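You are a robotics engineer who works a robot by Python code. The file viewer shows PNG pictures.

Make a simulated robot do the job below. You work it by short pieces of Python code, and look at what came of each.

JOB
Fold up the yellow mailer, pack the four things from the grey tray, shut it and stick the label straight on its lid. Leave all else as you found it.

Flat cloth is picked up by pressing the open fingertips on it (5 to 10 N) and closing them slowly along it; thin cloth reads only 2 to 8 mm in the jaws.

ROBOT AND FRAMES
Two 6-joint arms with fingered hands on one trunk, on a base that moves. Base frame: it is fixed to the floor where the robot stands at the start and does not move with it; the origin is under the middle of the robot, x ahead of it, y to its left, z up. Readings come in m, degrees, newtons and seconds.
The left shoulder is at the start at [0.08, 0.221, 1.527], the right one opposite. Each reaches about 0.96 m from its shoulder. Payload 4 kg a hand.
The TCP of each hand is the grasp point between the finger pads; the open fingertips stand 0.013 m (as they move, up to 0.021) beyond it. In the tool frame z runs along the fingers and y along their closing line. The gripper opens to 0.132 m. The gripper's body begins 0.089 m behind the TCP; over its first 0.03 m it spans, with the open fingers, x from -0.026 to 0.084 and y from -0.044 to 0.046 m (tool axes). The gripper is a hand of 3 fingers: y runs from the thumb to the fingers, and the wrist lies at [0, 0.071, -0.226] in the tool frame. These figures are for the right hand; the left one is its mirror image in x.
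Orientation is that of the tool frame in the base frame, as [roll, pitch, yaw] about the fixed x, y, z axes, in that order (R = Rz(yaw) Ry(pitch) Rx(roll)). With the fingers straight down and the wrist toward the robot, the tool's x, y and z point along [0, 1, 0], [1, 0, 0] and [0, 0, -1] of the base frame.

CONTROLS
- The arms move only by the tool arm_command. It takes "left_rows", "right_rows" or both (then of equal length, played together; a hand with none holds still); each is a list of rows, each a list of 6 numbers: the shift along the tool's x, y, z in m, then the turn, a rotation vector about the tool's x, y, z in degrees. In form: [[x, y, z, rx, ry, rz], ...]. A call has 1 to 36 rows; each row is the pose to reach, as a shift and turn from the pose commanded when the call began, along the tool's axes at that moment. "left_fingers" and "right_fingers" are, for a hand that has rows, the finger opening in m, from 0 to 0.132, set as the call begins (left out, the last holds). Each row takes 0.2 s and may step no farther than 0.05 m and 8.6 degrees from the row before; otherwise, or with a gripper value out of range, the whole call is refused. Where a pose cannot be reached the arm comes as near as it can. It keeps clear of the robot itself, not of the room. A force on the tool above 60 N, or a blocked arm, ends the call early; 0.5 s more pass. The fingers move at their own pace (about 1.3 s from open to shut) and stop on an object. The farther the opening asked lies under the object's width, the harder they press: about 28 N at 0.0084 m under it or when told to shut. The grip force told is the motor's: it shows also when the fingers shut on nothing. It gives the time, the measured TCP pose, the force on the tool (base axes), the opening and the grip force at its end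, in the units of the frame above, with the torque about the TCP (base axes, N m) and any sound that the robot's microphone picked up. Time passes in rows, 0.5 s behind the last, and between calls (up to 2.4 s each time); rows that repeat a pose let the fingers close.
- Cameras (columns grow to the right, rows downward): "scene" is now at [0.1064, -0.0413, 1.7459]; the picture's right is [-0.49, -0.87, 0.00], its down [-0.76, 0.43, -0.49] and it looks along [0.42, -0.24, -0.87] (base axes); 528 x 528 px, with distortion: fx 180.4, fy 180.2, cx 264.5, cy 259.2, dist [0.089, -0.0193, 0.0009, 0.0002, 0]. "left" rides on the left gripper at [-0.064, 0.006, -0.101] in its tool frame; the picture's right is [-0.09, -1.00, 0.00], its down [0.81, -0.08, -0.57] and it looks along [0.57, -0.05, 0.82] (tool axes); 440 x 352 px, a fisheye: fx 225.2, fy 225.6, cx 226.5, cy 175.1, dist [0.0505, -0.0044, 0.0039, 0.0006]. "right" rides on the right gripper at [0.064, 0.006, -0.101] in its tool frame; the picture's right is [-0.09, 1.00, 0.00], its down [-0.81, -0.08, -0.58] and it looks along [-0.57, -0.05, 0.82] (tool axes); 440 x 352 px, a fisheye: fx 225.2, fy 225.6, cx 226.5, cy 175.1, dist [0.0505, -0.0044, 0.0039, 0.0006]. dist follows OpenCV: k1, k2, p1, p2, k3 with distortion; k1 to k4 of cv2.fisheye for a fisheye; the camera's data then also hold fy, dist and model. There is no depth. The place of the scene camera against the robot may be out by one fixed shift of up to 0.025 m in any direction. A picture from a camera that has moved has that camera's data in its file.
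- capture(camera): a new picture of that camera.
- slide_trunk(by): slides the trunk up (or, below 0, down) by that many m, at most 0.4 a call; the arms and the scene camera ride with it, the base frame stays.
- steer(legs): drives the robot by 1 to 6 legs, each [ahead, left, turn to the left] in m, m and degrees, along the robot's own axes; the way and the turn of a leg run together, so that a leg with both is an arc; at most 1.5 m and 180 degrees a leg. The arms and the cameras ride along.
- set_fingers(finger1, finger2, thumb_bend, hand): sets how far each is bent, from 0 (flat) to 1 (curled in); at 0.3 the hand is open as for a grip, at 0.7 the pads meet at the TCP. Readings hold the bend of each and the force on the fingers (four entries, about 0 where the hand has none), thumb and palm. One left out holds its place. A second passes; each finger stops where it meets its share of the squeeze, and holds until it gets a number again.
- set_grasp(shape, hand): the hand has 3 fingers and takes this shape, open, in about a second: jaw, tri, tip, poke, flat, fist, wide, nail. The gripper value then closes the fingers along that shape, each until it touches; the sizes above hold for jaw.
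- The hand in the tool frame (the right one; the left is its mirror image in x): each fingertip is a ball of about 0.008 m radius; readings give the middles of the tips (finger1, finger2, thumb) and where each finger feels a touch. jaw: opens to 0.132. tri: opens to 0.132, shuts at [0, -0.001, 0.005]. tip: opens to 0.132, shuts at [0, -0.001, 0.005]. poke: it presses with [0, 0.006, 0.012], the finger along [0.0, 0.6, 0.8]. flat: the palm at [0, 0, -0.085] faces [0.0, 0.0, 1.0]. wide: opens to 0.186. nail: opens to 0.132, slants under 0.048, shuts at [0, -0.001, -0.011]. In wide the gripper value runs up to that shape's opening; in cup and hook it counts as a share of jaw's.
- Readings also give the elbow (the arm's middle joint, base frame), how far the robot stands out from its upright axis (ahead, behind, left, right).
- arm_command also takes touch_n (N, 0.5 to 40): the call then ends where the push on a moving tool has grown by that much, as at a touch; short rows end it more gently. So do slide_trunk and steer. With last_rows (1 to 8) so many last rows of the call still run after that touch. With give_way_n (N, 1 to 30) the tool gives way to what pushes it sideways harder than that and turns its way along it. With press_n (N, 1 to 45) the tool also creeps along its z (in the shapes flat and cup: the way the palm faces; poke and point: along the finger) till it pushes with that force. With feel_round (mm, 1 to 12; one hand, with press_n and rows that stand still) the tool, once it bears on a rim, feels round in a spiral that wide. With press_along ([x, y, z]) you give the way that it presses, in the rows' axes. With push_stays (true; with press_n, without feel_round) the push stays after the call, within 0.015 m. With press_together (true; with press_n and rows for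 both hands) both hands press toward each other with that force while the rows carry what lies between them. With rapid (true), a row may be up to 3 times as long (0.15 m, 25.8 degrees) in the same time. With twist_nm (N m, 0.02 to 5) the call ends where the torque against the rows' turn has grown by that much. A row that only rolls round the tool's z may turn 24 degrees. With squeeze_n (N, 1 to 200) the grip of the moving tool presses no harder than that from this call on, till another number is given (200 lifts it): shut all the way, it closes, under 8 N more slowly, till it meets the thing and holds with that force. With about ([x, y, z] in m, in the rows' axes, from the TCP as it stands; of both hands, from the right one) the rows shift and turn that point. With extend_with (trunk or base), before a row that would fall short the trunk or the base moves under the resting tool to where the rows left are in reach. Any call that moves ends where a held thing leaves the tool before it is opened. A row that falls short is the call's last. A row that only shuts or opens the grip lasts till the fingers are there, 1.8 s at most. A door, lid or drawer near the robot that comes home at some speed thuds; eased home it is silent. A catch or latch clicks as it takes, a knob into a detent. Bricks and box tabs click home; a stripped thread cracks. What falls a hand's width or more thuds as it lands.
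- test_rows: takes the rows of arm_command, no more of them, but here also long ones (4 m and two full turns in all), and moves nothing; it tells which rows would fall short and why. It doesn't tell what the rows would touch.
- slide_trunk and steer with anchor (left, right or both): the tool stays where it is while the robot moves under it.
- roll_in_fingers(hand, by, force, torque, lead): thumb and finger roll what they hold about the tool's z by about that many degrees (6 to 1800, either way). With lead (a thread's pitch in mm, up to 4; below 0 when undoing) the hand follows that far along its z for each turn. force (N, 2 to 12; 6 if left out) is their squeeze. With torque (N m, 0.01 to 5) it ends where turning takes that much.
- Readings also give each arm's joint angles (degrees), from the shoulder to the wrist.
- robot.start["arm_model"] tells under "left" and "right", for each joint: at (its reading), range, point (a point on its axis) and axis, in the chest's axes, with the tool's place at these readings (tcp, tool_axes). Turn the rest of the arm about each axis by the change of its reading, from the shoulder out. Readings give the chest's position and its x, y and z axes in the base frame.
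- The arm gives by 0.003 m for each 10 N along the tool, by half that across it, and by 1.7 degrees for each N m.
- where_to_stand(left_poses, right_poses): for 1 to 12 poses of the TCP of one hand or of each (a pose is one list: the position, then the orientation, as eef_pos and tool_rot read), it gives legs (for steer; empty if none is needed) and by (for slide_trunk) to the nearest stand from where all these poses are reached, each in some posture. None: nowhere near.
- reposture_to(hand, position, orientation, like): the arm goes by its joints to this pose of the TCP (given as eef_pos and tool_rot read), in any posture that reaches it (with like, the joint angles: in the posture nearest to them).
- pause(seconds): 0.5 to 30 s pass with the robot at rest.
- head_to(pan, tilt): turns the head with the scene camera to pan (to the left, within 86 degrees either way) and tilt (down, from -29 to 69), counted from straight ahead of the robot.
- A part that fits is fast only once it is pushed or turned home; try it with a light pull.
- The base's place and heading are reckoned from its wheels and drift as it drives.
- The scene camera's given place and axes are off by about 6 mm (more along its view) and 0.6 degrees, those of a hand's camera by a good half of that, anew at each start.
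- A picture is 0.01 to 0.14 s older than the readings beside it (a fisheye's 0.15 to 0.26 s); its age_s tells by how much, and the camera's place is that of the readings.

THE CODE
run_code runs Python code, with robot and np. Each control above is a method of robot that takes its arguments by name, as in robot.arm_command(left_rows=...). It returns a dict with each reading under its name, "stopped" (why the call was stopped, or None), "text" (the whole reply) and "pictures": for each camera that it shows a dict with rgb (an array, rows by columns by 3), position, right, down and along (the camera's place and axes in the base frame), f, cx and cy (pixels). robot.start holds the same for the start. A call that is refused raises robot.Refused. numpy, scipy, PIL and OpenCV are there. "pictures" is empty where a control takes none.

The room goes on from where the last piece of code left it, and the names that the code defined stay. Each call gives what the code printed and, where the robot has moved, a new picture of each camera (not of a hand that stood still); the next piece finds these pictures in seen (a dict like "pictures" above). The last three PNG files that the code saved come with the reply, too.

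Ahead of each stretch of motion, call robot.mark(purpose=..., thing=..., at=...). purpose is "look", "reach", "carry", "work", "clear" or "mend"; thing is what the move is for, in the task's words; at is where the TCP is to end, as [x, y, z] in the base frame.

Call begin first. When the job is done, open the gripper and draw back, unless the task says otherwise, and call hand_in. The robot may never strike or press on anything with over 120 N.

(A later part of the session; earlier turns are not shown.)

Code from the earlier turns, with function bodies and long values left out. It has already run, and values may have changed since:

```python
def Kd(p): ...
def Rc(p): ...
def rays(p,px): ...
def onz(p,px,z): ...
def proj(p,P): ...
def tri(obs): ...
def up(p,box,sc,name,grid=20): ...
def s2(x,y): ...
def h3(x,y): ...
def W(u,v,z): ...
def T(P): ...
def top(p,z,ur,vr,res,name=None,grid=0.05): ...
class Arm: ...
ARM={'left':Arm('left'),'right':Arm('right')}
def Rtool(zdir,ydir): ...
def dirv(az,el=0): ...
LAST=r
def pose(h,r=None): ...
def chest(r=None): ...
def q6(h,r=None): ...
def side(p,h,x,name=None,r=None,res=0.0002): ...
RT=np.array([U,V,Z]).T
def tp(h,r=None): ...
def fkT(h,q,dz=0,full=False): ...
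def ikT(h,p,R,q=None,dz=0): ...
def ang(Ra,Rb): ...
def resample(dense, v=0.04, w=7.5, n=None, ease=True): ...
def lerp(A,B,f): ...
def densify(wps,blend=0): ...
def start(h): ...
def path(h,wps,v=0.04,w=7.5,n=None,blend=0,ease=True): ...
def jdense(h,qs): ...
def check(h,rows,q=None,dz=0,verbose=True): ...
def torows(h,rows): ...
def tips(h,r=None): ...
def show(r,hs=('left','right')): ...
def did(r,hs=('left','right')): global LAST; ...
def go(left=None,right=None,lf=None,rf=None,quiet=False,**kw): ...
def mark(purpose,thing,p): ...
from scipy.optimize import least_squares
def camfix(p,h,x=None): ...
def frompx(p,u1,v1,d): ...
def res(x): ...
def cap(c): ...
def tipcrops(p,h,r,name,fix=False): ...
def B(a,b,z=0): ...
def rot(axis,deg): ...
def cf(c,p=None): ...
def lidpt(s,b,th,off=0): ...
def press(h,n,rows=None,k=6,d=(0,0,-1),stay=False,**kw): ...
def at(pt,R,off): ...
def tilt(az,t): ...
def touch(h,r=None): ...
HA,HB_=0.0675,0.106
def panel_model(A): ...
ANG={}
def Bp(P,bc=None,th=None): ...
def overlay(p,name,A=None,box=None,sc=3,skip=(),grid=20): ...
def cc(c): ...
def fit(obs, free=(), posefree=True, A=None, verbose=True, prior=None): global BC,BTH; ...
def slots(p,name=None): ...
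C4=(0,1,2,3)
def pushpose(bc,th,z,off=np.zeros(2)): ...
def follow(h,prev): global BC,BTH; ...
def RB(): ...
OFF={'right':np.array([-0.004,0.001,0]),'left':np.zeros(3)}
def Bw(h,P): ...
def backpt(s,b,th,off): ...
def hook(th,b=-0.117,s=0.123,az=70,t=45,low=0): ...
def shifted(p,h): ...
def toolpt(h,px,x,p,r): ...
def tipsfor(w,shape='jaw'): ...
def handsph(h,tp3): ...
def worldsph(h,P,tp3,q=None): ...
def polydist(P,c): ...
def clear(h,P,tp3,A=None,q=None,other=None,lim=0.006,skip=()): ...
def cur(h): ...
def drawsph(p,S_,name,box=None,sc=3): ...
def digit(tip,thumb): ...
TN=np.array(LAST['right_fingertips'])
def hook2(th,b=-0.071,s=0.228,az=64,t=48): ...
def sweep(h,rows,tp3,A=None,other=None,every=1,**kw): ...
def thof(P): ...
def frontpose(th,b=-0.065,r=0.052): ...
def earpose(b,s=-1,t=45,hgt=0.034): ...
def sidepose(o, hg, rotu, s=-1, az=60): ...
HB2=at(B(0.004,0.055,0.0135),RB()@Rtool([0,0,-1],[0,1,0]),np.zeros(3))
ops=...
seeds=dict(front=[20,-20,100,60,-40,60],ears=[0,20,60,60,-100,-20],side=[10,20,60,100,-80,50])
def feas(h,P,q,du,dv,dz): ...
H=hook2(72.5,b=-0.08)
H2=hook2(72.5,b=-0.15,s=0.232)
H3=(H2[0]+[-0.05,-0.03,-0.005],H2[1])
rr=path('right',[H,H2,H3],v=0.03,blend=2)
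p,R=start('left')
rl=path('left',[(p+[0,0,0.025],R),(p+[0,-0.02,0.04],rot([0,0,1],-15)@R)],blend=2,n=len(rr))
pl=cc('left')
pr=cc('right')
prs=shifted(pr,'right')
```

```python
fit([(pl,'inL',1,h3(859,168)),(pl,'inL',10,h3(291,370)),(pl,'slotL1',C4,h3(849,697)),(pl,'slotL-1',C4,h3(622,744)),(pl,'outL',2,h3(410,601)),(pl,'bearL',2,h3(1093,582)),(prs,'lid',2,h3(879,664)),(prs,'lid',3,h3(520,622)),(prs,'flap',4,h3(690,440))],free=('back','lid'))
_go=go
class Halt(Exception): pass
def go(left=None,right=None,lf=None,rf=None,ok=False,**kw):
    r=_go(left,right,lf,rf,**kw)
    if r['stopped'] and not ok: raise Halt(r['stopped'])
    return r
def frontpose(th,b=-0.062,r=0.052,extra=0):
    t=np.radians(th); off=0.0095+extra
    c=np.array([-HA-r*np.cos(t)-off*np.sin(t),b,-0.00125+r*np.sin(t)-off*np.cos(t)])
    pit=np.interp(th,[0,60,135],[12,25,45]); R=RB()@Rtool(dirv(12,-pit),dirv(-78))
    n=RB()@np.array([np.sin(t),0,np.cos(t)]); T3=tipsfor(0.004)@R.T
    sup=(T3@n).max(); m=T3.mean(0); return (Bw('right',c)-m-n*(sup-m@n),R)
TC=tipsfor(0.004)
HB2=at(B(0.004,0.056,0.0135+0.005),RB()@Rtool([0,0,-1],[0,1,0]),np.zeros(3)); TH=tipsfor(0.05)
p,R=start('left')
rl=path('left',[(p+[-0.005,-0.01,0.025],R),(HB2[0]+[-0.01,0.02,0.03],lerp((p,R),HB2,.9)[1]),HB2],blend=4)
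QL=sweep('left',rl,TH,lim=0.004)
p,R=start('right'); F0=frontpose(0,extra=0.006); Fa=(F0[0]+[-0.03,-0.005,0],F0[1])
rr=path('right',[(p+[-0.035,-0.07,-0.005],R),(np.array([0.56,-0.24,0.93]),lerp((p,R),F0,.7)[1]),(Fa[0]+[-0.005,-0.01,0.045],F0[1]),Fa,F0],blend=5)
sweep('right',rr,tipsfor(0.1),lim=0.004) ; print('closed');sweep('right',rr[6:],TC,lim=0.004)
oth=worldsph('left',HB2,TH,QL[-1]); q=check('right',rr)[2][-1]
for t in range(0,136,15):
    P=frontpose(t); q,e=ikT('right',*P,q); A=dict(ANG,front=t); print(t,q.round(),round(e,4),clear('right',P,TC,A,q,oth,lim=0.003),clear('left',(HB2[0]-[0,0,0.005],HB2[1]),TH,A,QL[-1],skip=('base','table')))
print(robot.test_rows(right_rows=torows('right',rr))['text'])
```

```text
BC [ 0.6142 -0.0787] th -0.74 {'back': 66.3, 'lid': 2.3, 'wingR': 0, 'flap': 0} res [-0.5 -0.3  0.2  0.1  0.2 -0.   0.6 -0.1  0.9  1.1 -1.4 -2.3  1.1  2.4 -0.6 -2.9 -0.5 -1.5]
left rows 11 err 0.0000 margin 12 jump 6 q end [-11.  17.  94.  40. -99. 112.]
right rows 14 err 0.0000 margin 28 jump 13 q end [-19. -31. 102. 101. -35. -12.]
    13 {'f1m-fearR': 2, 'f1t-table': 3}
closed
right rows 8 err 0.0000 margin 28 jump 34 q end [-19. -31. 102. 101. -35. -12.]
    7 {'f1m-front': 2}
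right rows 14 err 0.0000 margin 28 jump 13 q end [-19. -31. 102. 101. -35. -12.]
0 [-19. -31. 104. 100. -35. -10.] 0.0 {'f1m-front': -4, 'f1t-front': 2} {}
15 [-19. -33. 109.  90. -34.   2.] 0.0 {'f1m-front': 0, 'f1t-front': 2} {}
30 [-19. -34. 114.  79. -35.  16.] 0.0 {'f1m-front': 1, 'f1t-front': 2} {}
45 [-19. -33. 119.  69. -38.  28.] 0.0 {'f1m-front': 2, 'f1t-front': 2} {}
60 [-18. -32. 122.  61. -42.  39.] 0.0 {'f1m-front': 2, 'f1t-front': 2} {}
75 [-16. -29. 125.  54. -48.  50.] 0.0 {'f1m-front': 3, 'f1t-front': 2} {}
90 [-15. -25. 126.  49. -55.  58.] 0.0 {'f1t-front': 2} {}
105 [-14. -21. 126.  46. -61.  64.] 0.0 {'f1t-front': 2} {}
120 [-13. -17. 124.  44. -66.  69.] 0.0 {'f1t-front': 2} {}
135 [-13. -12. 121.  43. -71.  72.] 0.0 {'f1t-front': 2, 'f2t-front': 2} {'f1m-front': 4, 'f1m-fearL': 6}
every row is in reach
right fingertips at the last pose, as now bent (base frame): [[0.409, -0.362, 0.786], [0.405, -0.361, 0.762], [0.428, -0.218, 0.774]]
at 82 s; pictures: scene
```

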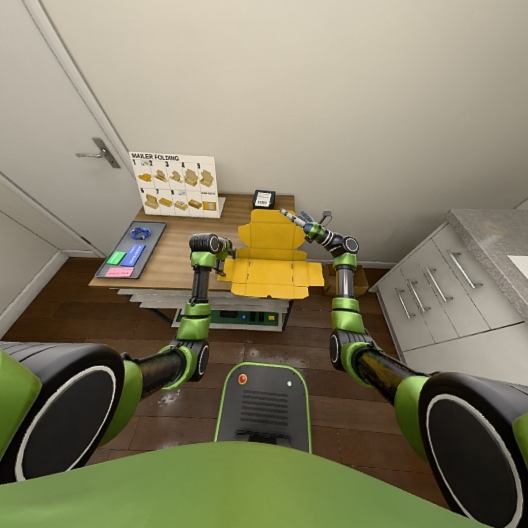

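```python
HB2=at(B(0.007,0.056,0.0135+0.005),RB()@Rtool([0,0,-1],[0,1,0]),np.zeros(3))
p,R=start('left')
rl=path('left',[(p+[-0.005,-0.01,0.025],R),(HB2[0]+[-0.01,0.02,0.03],lerp((p,R),HB2,.9)[1]),HB2],blend=4,n=len(rr))
mark('reach','front wall and base of the yellow mailer',rr[-1][0])
r=go(rl,rr,lf=0.05,rf=0.004); print(r['right_fingertips'],r['left_fingertips'])
mark('work','yellow mailer base (hold down)',HB2[0]-[0,0,0.005])
r=press('left',27,k=5,stay=True); print(touch('left'))
```

```text
t 85.2 stopped: None
  > left joints allow a turn about the tool's z of: [30.0, -60.0]
  > right joints allow a turn about the tool's z of: [40.0, -280.0]
  left p [ 0.6206 -0.0222  0.8212] z [-0.  0. -1.] y [ 0.01  1.   -0.  ] F [ 0.2 -0.8  0.6] w 0.0501 ff [0.0, 0.1, 0.0, 0.0, 0.1, 0.0] q [-10.  18.  93.  40. -98. 112.]
     tips [[0.6325, 0.0109, 0.8163], [0.6087, 0.0088, 0.8158], [0.6208, -0.056, 0.8181]]
  right p [ 0.4846 -0.1353  0.777 ] z [ 0.96  0.19 -0.21] y [ 0.19 -0.98  0.  ] F [1.  0.1 1. ] w 0.0406 ff [0.1, 0.1, 0.1, 0.0, 0.1, 0.0] q [-19. -31. 102. 101. -35. -12.]
     tips [[0.4996, -0.1703, 0.7878], [0.4919, -0.1582, 0.764], [0.4829, -0.1091, 0.7762]]
[[0.0122, 0.0373, 0.0055], [-0.0122, 0.0239, 0.0054], [-0.0001, -0.026, 0.0036]] [[-0.0117, 0.0332, 0.0049], [0.0121, 0.0309, 0.0054], [-0.0004, -0.0338, 0.0031]]
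t 87.0 stopped: None
  > left joints allow a turn about the tool's z of: [30.0, -60.0]
  left p [ 0.6206 -0.0231  0.8172] z [ 0.  0. -1.] y [0.01 1.   0.  ] F [-5.1  1.4 28.9] w 0.0496 ff [10.4, 9.2, 0.0, 0.1, 8.8, 0.0] q [-10.  18.  92.  39. -98. 111.]
     tips [[0.6326, 0.01, 0.8125], [0.6093, 0.0102, 0.8122], [0.6207, -0.0569, 0.814]]
[([0.6326, 0.0097, 0.8025], [-0.0116, 0.0329, 0.0149]), ([0.6092, 0.0101, 0.8032], [0.0118, 0.0331, 0.0141]), ([0.6196, -0.0604, 0.8031], [0.0008, -0.0373, 0.014])]
at 87 s; pictures: scene, right, left
```

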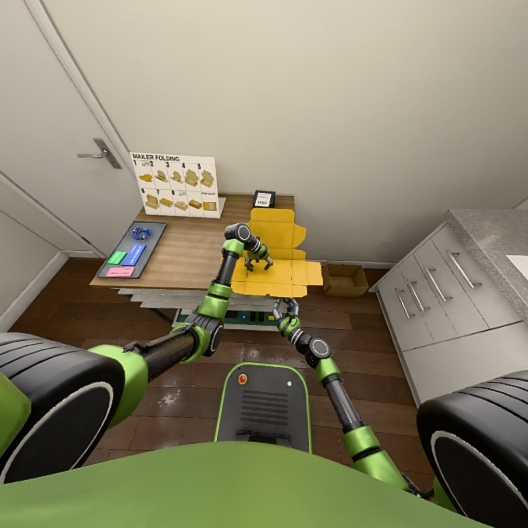

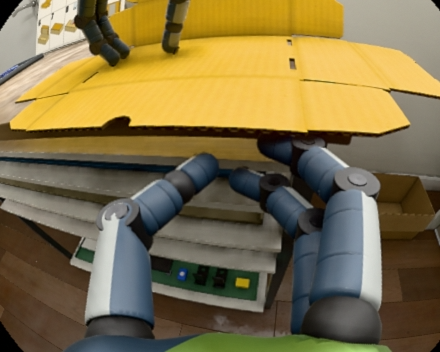

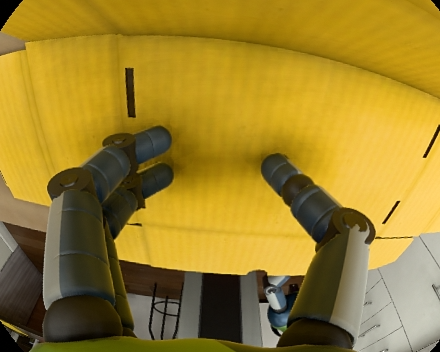

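```python
pl=cc('left');pr=cc('right');prs=shifted(pr,'right')
overlay(prs,'a.png');overlay(pl,'b.png')
```

```text
at 88 s; pictures: a.png, b.png
```

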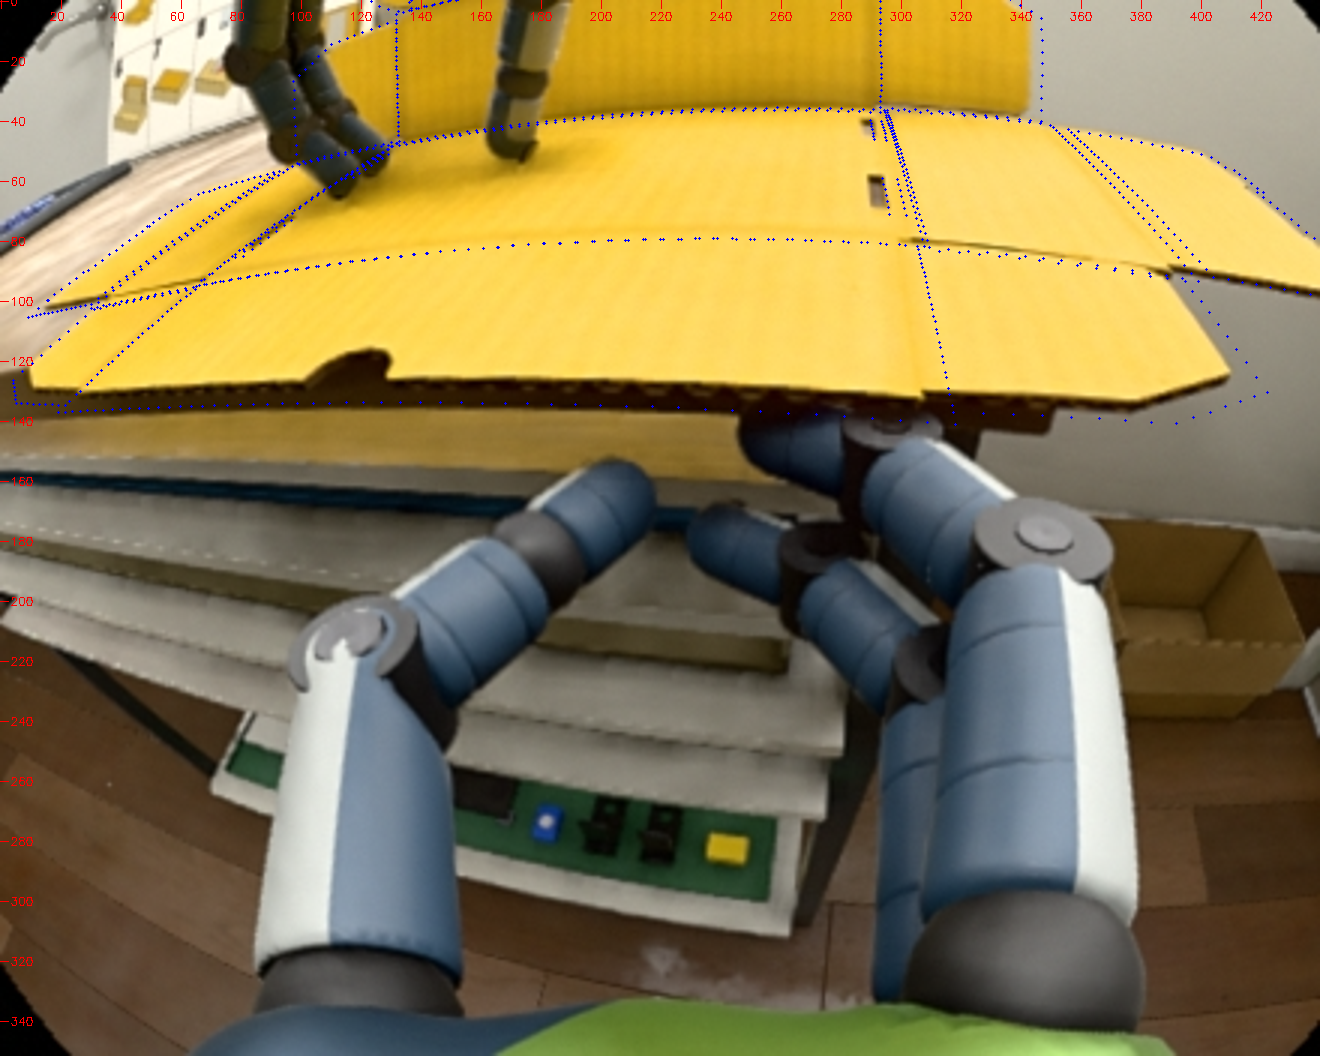

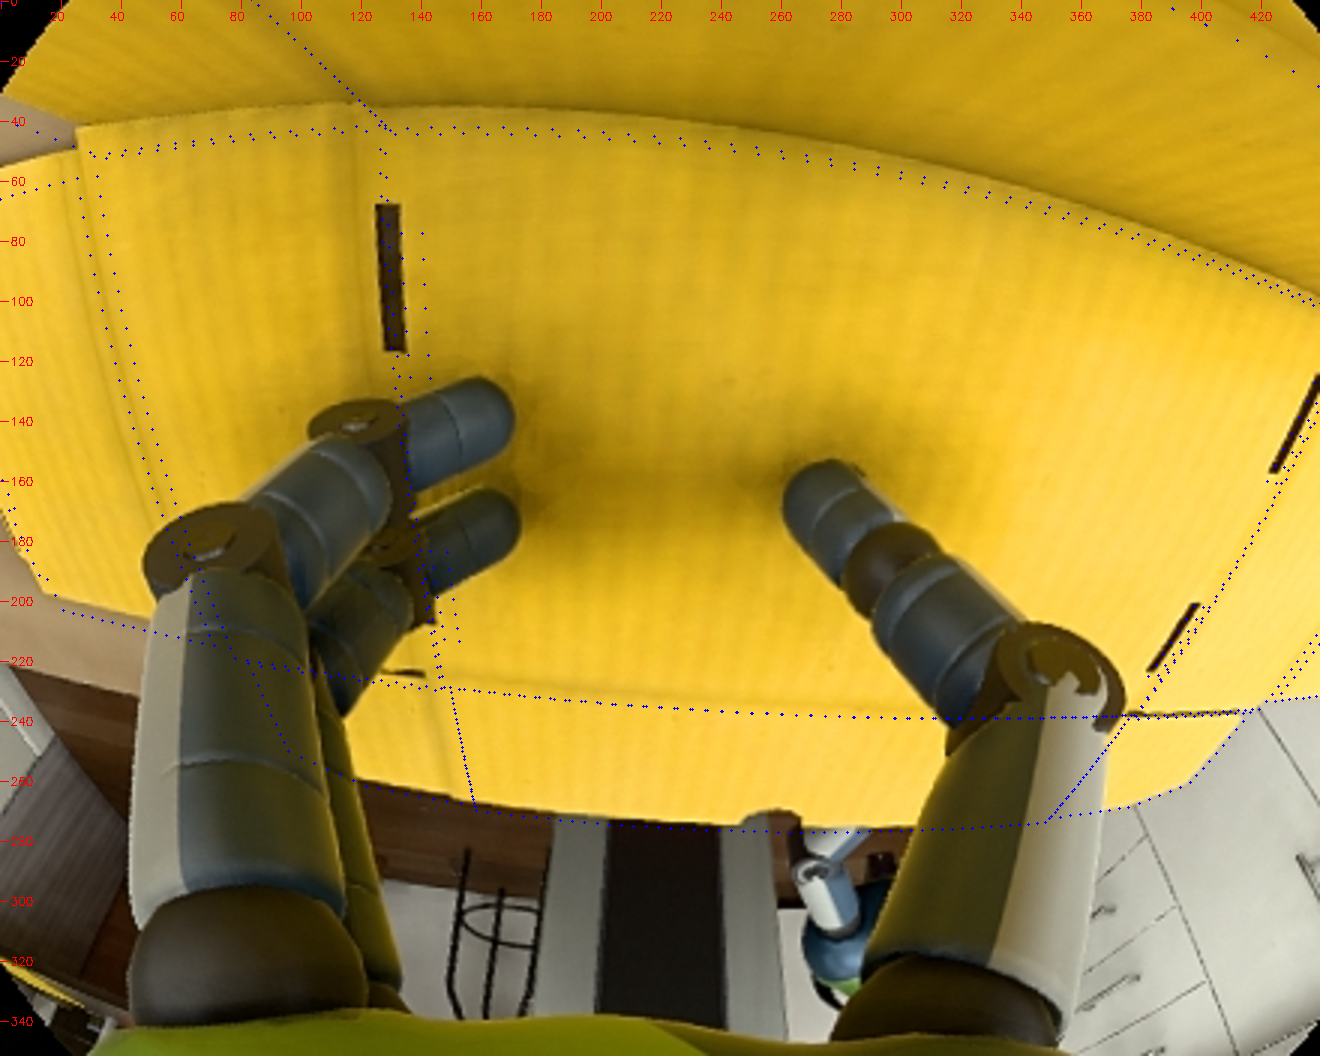

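```python
fit([(pl,'slotL1',C4,h3(391,278)),(pl,'slotR-1',C4,h3(1173,637)),(pl,'outL',1,h3(76,128)),(pl,'outR',3,h3(1127,713)),(pl,'outL',3,h3(424,674))])
def fitoff(h,obs,free=(),w=0.15):
    def f(x):
        a=dict(ANG); a.update(dict(zip(free,x[3:]))); M=panel_model(a); out=[]
        for p,n,i,px in obs:
            P=M[n][list(i)].mean(0) if isinstance(i,tuple) else M[n][i]
            out+=list(proj(p,(Bp(P)+x[:3]*0.001)@RT.T)[0]-px)
        return np.r_[out,w*x[:2],4*w*x[2],0.002*(x[3:]-[ANG.get(k,0) for k in free])]
    o=least_squares(f,np.r_[0,0,0,[ANG.get(k,0) for k in free]]); OFF[h]=o.x[:3]*0.001
    ANG.update({k:round(float(v),1) for k,v in zip(free,o.x[3:])}); print(h,'OFF',OFF[h],ANG,'res',o.fun[:2*len(obs)].round(1))
fitoff('right',[(pr,'slotR-1',C4,h3(877,191)),(pr,'fearR',2,h3(1229,372)),(pr,'fearR',3,h3(1139,402)),(pr,'front',2,h3(922,397)),(pr,'outR',3,h3(910,240)),(pr,'front',3,h3(75,390))])
rows=path('right',[frontpose(t,extra=np.interp(t,[0,20],[0.003,0])) for t in range(0,61,10)],v=0.008,w=4)
mark('work','front wall of the yellow mailer',frontpose(135)[0])
r=go(right=rows,rf=0.004); print(touch('right'),r['right_fingertips'],r['left_wrist_force'])
```

```text
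BC [ 0.6184 -0.0742] th -1.39 {'back': 66.3, 'lid': 2.3, 'wingR': 0, 'flap': 0} res [ 0.6  0.6 -1.1 -0.7  0.7  0.1  0.7 -0.8 -1.3 -0.5]
right OFF [ 0.0004 -0.0006 -0.0011] {'back': 66.3, 'lid': 2.3, 'wingR': 0, 'flap': 0} res [ 0.7 -0.4  1.   0.3 -0.4 -0.7 -0.5  0.3 -0.4 -0.6  0.6  1. ]
t 90.5 stopped: None
  > right joints allow a turn about the tool's z of: [40.0, -290.0]
  right p [ 0.502  -0.1318  0.8337] z [ 0.89  0.16 -0.43] y [ 0.18 -0.98  0.  ] F [-3.9 -1.4 -4.4] w 0.004 ff [5.0, 0.0, 0.0, 0.0, 0.0, 0.0] q [-19. -30. 120.  59. -40.  41.]
     tips [[0.513, -0.1399, 0.8428], [0.5028, -0.1417, 0.821], [0.5039, -0.12, 0.8315]]
[([0.5226, -0.1351, 0.8418], [0.0157, 0.0069, 0.0144]), None, None] [[0.0122, 0.0099, 0.0046], [-0.0119, 0.0099, 0.0045], [-0.0003, -0.0113, 0.0045]] [-2.8, 2.2, 26.6]
at 91 s; pictures: scene, right
```

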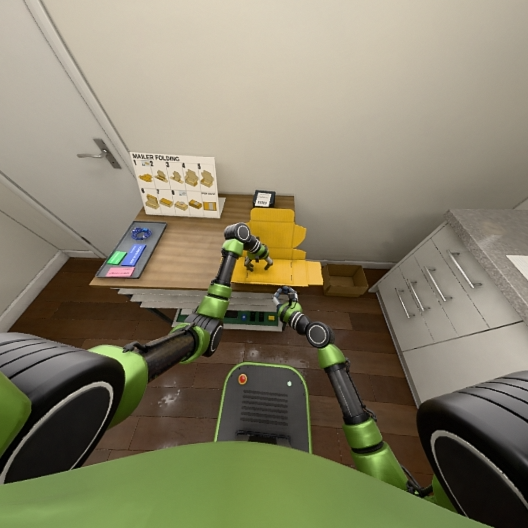

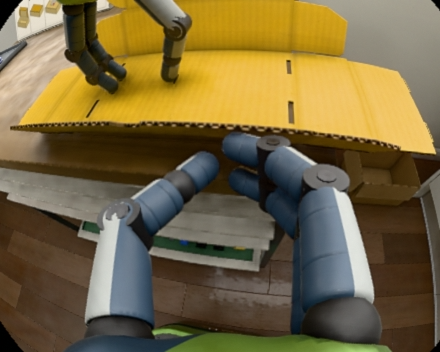

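```python
def fp(t,extra=0.001): return frontpose(t,b=np.interp(t,[60,85],[-0.062,-0.025]),r=np.interp(t,[60,85],[0.052,0.046]),extra=extra)
ths=list(range(66,131,8))
q=q6('right')
for t in ths+[136]:
    q,e=ikT('right',*fp(t),q); print(t,q.round(),clear('right',fp(t),TC,dict(ANG,front=t),q,cur('left'),lim=0.002))
rows=path('right',[fp(t) for t in ths],v=0.009,w=4)
r=go(right=rows); print(touch('right'),r['left_wrist_force'],tp('left')[0])
```

```text
66 [-20. -29. 121.  55. -41.  47.] {}
74 [-23. -27. 122.  49. -43.  55.] {}
82 [-25. -24. 122.  45. -44.  62.] {}
90 [-25. -22. 122.  42. -47.  66.] {}
98 [-24. -20. 122.  41. -51.  69.] {}
106 [-23. -18. 122.  40. -55.  71.] {}
114 [-22. -16. 121.  39. -58.  74.] {}
122 [-21. -13. 120.  39. -61.  75.] {}
130 [-20. -11. 119.  39. -63.  77.] {}
136 [-20. -10. 118.  39. -65.  78.] {'OTHER f1t-thm': 29}
t 93.4 stopped: None
  > right joints allow a turn about the tool's z of: [50.0, -280.0]
  right p [ 0.565  -0.0964  0.8483] z [ 0.72  0.13 -0.68] y [ 0.18 -0.98  0.  ] F [-3.2  0.4  0.6] w 0.0033 ff [3.1, 0.0, 0.0, 0.0, 0.0, 0.0] q [-21. -12. 119.  39. -63.  77.]
     tips [[0.5774, -0.1019, 0.854], [0.5621, -0.107, 0.8365], [0.5659, -0.0847, 0.845]]
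[([0.5873, -0.0983, 0.8501], [0.016, 0.006, 0.0146]), None, None] [-2.9, -0.2, 26.5] [ 0.6207 -0.0227  0.8173]
at 93 s; pictures: scene, right
```

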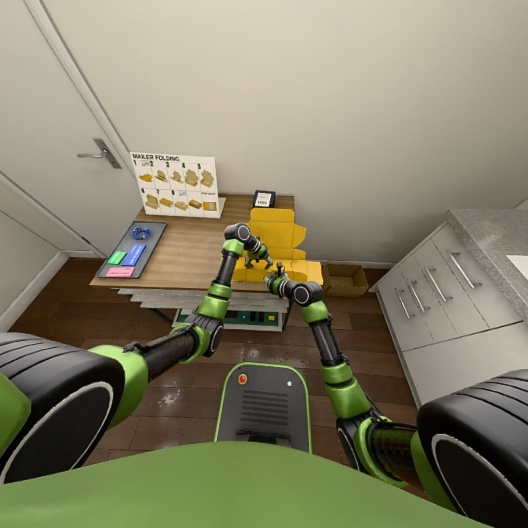

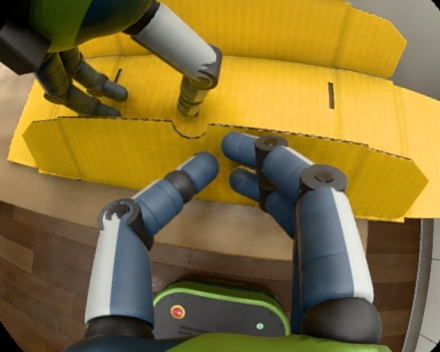

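```python
pl=cc('left');pr=cc('right');prs=shifted(pr,'right')
ANG.update(front=130)
overlay(prs,'a.png');overlay(pl,'b.png')
```

```text
at 93 s; pictures: a.png, b.png
```

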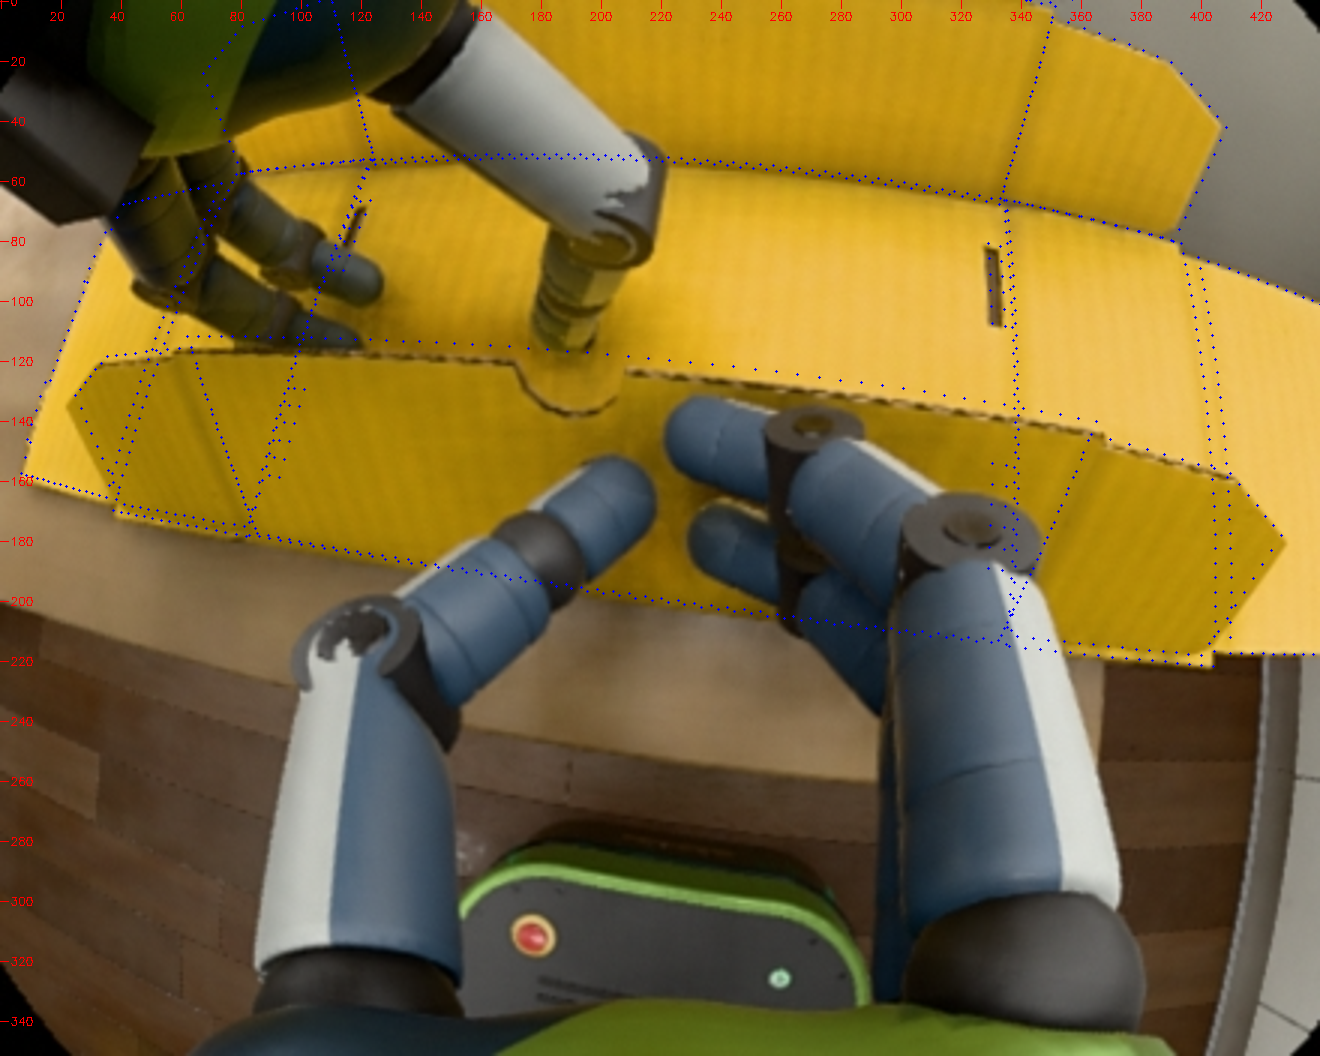

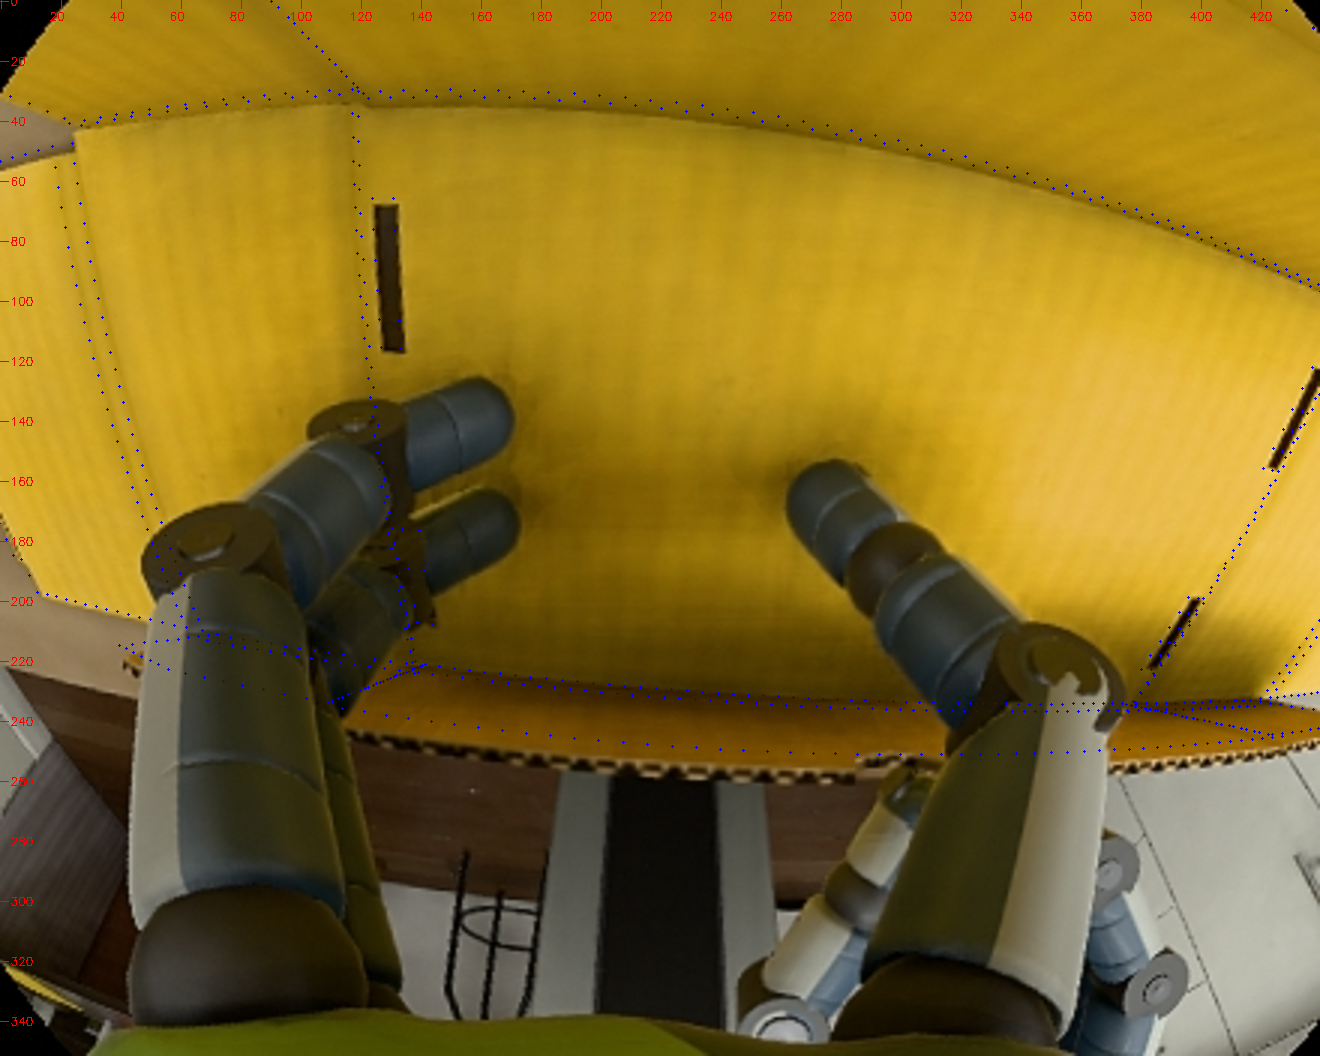

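```python
def fp2(t): return frontpose(t,b=-0.025,r=0.043,extra=0.001)
rows=path('right',[fp2(134),fp2(138),fp2(141)],v=0.002,ease=False)
r=go(right=rows,touch_n=2.5,ok=True); print(touch('right'))
for i in range(2):
    r=did(robot.pause(seconds=6),None); print(r['clock'],r['right_mean force'],r['right_finger forces'],r['left_mean force'])
```

```text
t 95.1 stopped: stopped in row 6 (right hand): the force on the tool changed by as much as was asked; the commanded pose now lies on the row's line, as far along as the tool got
  > right joints allow a turn about the tool's z of: [50.0, -280.0]
  > stopped in row 6 (right hand): the force on the tool changed by as much as was asked; the commanded pose now lies on the row's line, as far along as the tool got
  right p [ 0.5683 -0.0972  0.8447] z [ 0.7   0.14 -0.7 ] y [ 0.19 -0.98 -0.  ] F [-2.7  0.5  1.7] w 0.0041 ff [2.9, 0.1, 0.0, 0.0, 0.0, 0.0] q [-20. -11. 118.  39. -65.  77.]
     tips [[0.5829, -0.1055, 0.8491], [0.5652, -0.1079, 0.833], [0.5691, -0.0855, 0.8414]]
[([0.5902, -0.1033, 0.8446], [0.0142, 0.0102, 0.0145]), None, None]
101.1 [-1.91, 0.49, 1.71] [2.7, 0.0, 0.1, 0.0, 0.0, 0.0] [-2.9, 0.53, 26.28]
107.1 [-1.57, 1.6, 1.39] [2.0, 0.0, 0.0, 0.1, 0.0, 0.1] [-3.08, 0.02, 26.21]
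at 107 s; pictures: scene, right
```

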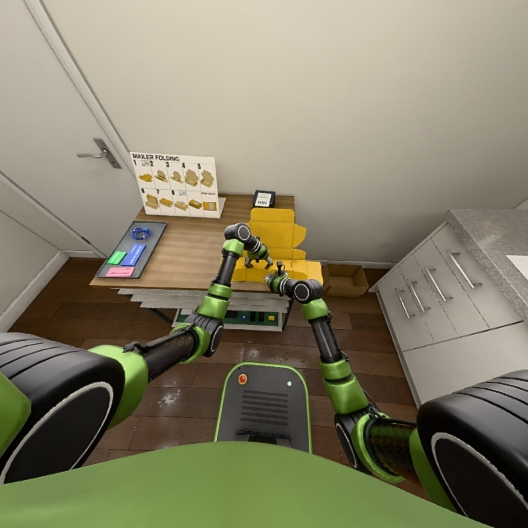

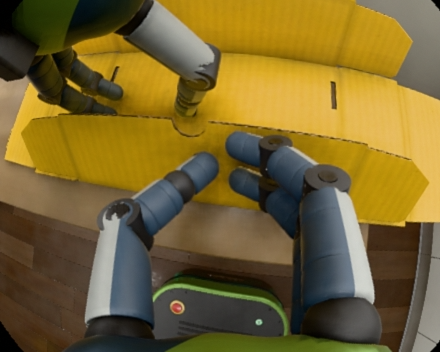

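```python
print(touch('right'),LAST['right_fingertips'])
for i in range(2):
    r=did(robot.pause(seconds=6),None); print(r['clock'],r['right_mean force'],r['right_finger forces'],r['right_fingertips'][0],touch('right'))
pl=cc('left');pr=cc('right');prs=shifted(pr,'right')
ANG.update(front=135)
overlay(prs,'a.png');overlay(pl,'b.png')
```

```text
[([0.5919, -0.1019, 0.8458], [0.0159, 0.0091, 0.0142]), None, None] [[0.0121, 0.0101, 0.0051], [-0.0119, 0.0099, 0.0045], [-0.0003, -0.0113, 0.0045]]
113.1 [-1.47, 1.31, 1.29] [2.6, 0.0, 0.0, 0.0, 0.0, 0.1] [0.0124, 0.0105, 0.0068] [([0.5899, -0.1029, 0.8436], [0.0128, 0.0093, 0.0145]), None, None]
119.1 [-1.45, 0.75, 1.58] [2.6, 0.0, 0.1, 0.0, 0.0, 0.1] [0.0122, 0.0101, 0.0053] [([0.5911, -0.1029, 0.8454], [0.0149, 0.0094, 0.014]), None, None]
at 119 s; pictures: scene, a.png, b.png
```

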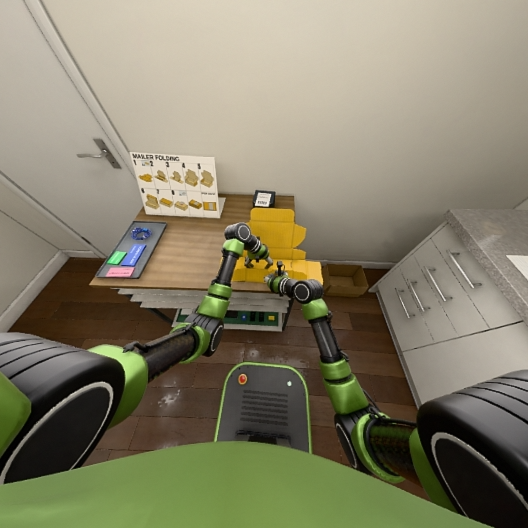

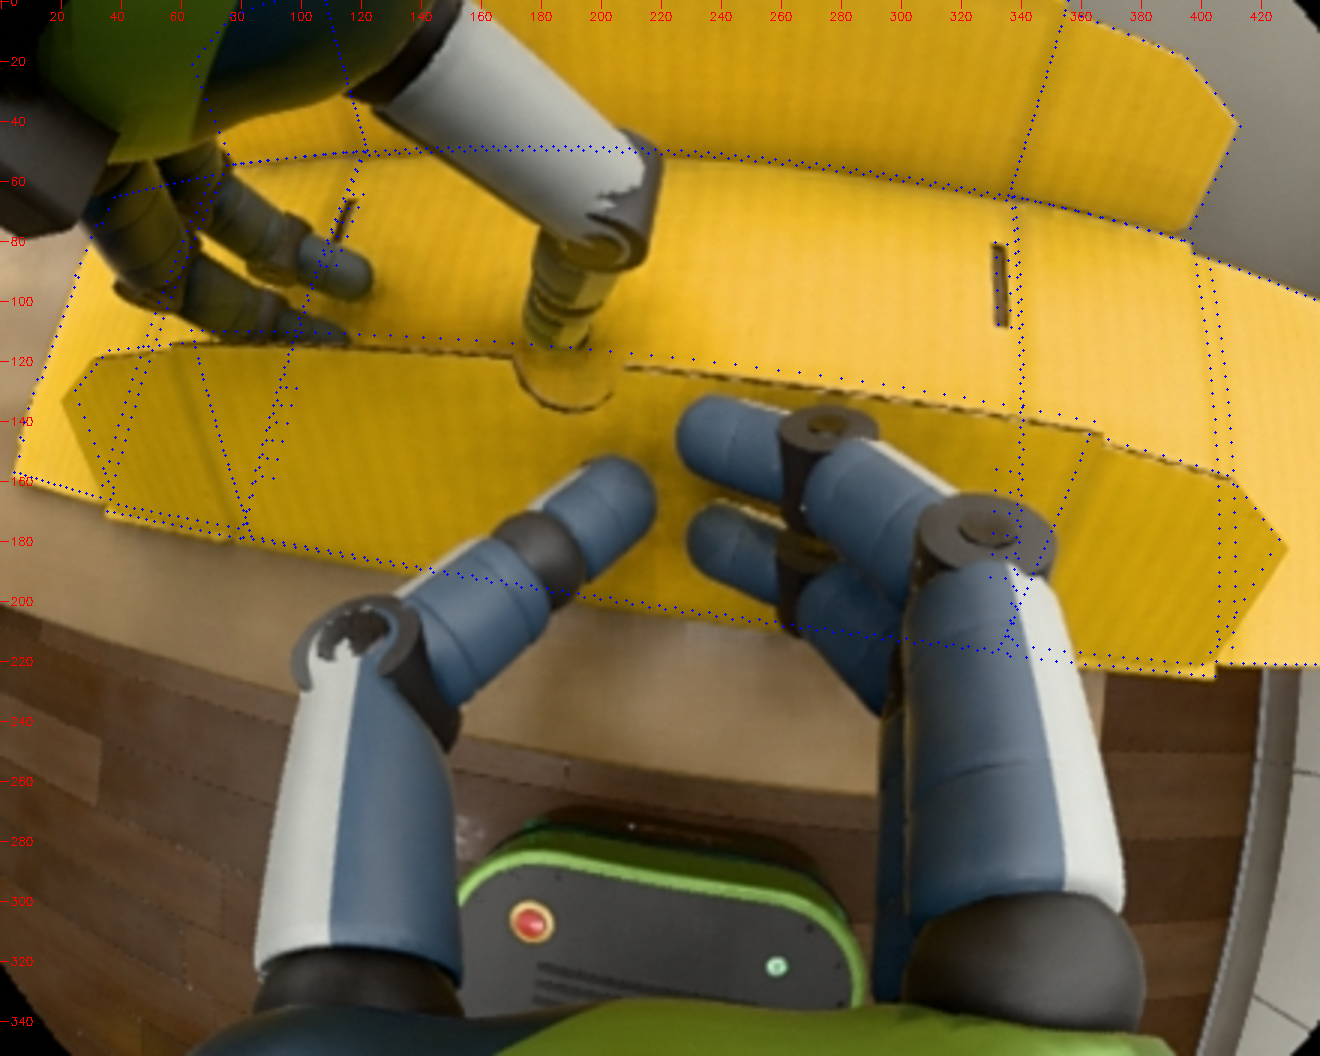

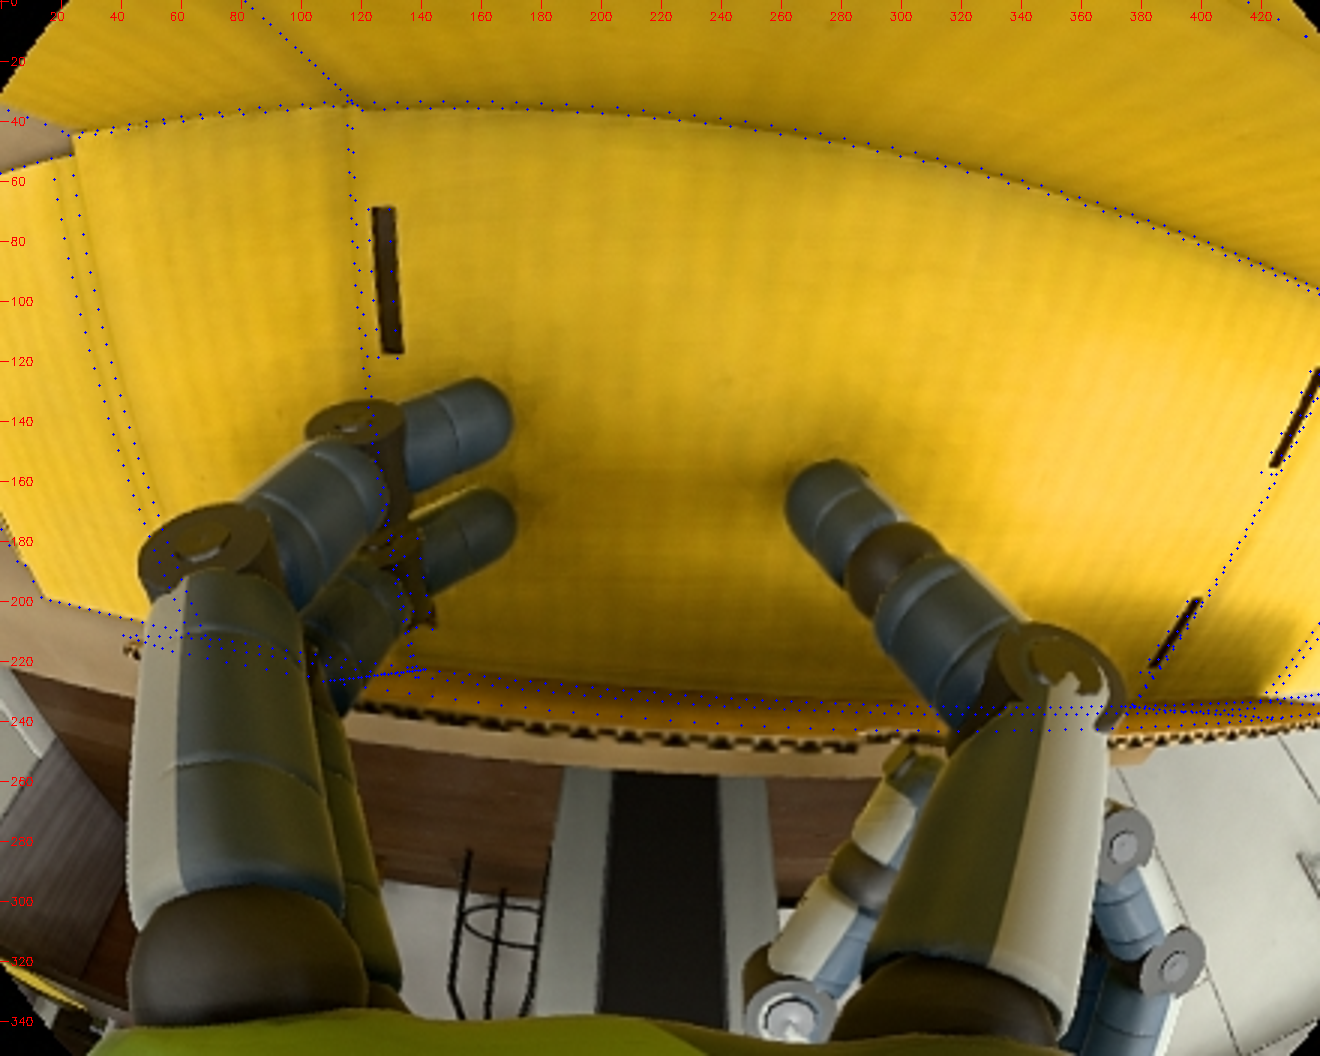

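```python
def frames(A):
    # origin + axes (hinge direction, radial, inner normal) of each panel in the table frame
    M=panel_model(A); return {k:Bp(v) for k,v in M.items()}
def earframe(name,A):
    P=Bp(panel_model(A)[name]); o=P[0]; er=P[1]-P[0]; er/=np.linalg.norm(er); es=P[4]-P[0]; es/=np.linalg.norm(es)
    n=np.cross(er,es); 
    A2=dict(A);A2[name]=A.get(name,0)+5; n*=np.sign((Bp(panel_model(A2)[name])[1]-P[1])@n)
    return o,er,es,n,P
def seat(h,R,pt,n,poly,tp3,anchor,gap=0.0):
    # put the tool point `anchor` at pt - d*n, with d such that the hand just touches the polygon from behind
    nm,c,r=handsph(h,tp3); base=pt+OFF[h]-R@anchor; cw=c@R.T+base; poly=poly+OFF[h]-n*0.00125
    ds=np.arange(0.05,-0.01,-0.0005)
    for d in ds:
        D=polydist(poly,cw-d*n)-r-0.00125
        if D.min()<=gap: break
    return (base-d*n,R),nm[D.argmin()]
def earplan(h,name,e,az,t,w0=67,dw=17,r=0.047,s=0.026,gap=0,tp3=None,wall=None):
    wn='front' if name[0]=='f' else 'back'; A=dict(ANG); A[name]=e
    A[wn]=w0+dw*np.cos(np.radians(e))*min(1,e/15) if wall is None else wall
    o,er,es,n,P=earframe(name,A); R=RB()@tilt(az,t); tp3=TC if tp3 is None else tp3
    P_,who=seat(h,R,o+er*r+es*s,n,P,tp3,tp3.mean(0),gap); return P_,A,who
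ANG.update(front=67,back=66,lid=1)
oth=cur('left'); q=q6('right')
FE=[]
for e in range(0,136,15):
    P,A,who=earplan('right','fearR',e,np.interp(e,[0,60,135],[30,55,80]),50); q,er=ikT('right',*P,q); FE.append(P)
    print(e,who,((P[0]-B(0,0))@RB()).round(3),q.round(),round(er,4),clear('right',P,TC,A,q,oth,lim=0.005,skip=('fearR',)))
ANG.update(fearR=67); BE=[]
for e in range(0,136,15):
    P,A,who=earplan('right','bearR',e,np.interp(e,[0,60,135],[75,78,85]),58,w0=66); q,er=ikT('right',*P,q); BE.append(P)
    print(e,who,((P[0]-B(0,0))@RB()).round(3),q.round(),round(er,4),clear('right',P,TC,A,q,oth,lim=0.005,skip=('bearR',)),clear('left',tp('left'),TH,A,q6('left'),skip=('base','table')))
ANG.update(fearR=0)
```

```text
0 thm [-0.102 -0.153  0.019] [  9. -29. 117.  93. -40.  87.] 0.0 {}
15 thm [-0.077 -0.156  0.03 ] [ 13. -23. 115.  88. -50.  93.] 0.0 {}
30 thm [-0.065 -0.156  0.032] [ 16. -18. 112.  88. -59.  94.] 0.0 {}
45 thm [-0.054 -0.153  0.034] [ 17. -14. 108.  88. -66.  95.] 0.0 {}
60 thm [-0.045 -0.146  0.038] [ 17.  -9. 105.  88. -72.  96.] 0.0 {}
75 tht [-0.038 -0.136  0.043] [ 16.  -6. 102.  88. -76.  97.] 0.0 {}
90 tht [-0.035 -0.123  0.047] [ 14.  -3. 100.  89. -80.  98.] 0.0 {}
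105 tht [-0.037 -0.109  0.051] [ 12.  -1.  99.  89. -83.  98.] 0.0 {}
120 f2t [-0.041 -0.096  0.052] [ 11.   1.  97.  89. -86.  98.] 0.0 {}
135 f2t [-0.046 -0.085  0.052] [ 10.   3.  95.  90. -90.  98.] 0.0 {}
0 thm [ 0.099 -0.154  0.019] [ 15.  29.  47.  98. -93.  76.] 0.0 {'f2m-outR': 4, 'f2m-inR': 1, 'f2p-inR': 3} {}
15 f2m [ 0.079 -0.158  0.03 ] [ 16.  25.  55.  97. -94.  81.] 0.0 {'f2m-inR': 4} {'cam-lid': -10}
30 f2t [ 0.065 -0.157  0.032] [ 17.  22.  59.  97. -95.  83.] 0.0 {} {'cam-lid': -6}
45 f2t [ 0.052 -0.152  0.035] [ 16.  20.  63.  97. -95.  84.] 0.0 {} {'cam-lid': -1}
60 tht [ 0.043 -0.144  0.039] [ 16.  19.  66.  98. -95.  86.] 0.0 {} {}
75 tht [ 0.038 -0.135  0.043] [ 15.  18.  68.  98. -95.  87.] 0.0 {} {}
90 tht [ 0.036 -0.123  0.048] [ 14.  18.  69.  98. -95.  88.] 0.0 {} {}
105 tht [ 0.038 -0.109  0.051] [ 12.  19.  68.  98. -95.  88.] 0.0 {} {}
120 tht [ 0.043 -0.094  0.052] [ 10.  20.  66.  98. -94.  87.] 0.0 {} {}
135 f1t [ 0.049 -0.085  0.051] [  9.  22.  64.  98. -95.  86.] 0.0 {} {}
at 119 s; pictures: none, as the robot has not moved
```

```python
ANG.update(front=66,fearR=0)
E0=earplan('right','fearR',0,30,50,w0=66,s=0.03,gap=0.006)[0]
wps=[frontpose(t,b=-0.025-0.0009*(130-t),r=0.045,extra=0.001) for t in (120,105,90,75)]+[frontpose(62,b=-0.095,r=0.045,extra=0.006),E0]
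rows=path('right',wps,v=0.018,w=7,blend=2)
sweep('right',rows[-5:],TC,lim=0.003)
mark('reach','front right ear of the yellow mailer',E0[0])
r=go(right=rows)
```

```text
right rows 5 err 0.0000 margin 29 jump 50 q end [ 10. -30. 118.  93. -40.  86.]
t 123.8 stopped: None
  > right joints allow a turn about the tool's z of: [30.0, -20.0]
  right p [ 0.5045 -0.2234  0.8221] z [ 0.67  0.37 -0.64] y [-0.56 -0.31 -0.76] F [0.7 0.2 0.4] w 0.0043 ff [0.0, 0.0, 0.0, 0.0, 0.1, 0.1] q [ 10. -30. 118.  93. -40.  86.]
     tips [[0.5075, -0.235, 0.81], [0.4962, -0.2144, 0.8116], [0.5138, -0.2179, 0.8278]]
at 124 s; pictures: scene, right
```

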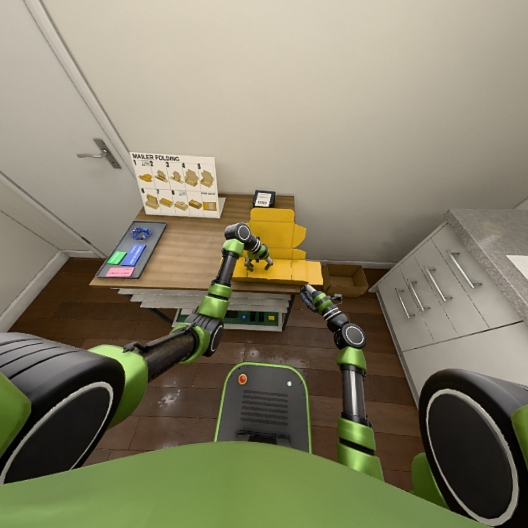

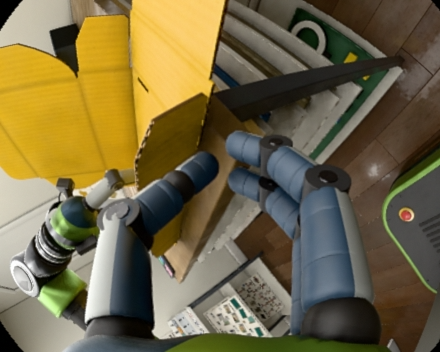

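```python
pl=cc('left');pr=cc('right');prs=shifted(pr,'right')
overlay(prs,'a.png');overlay(pl,'b.png')
```

```text
at 124 s; pictures: a.png, b.png
```

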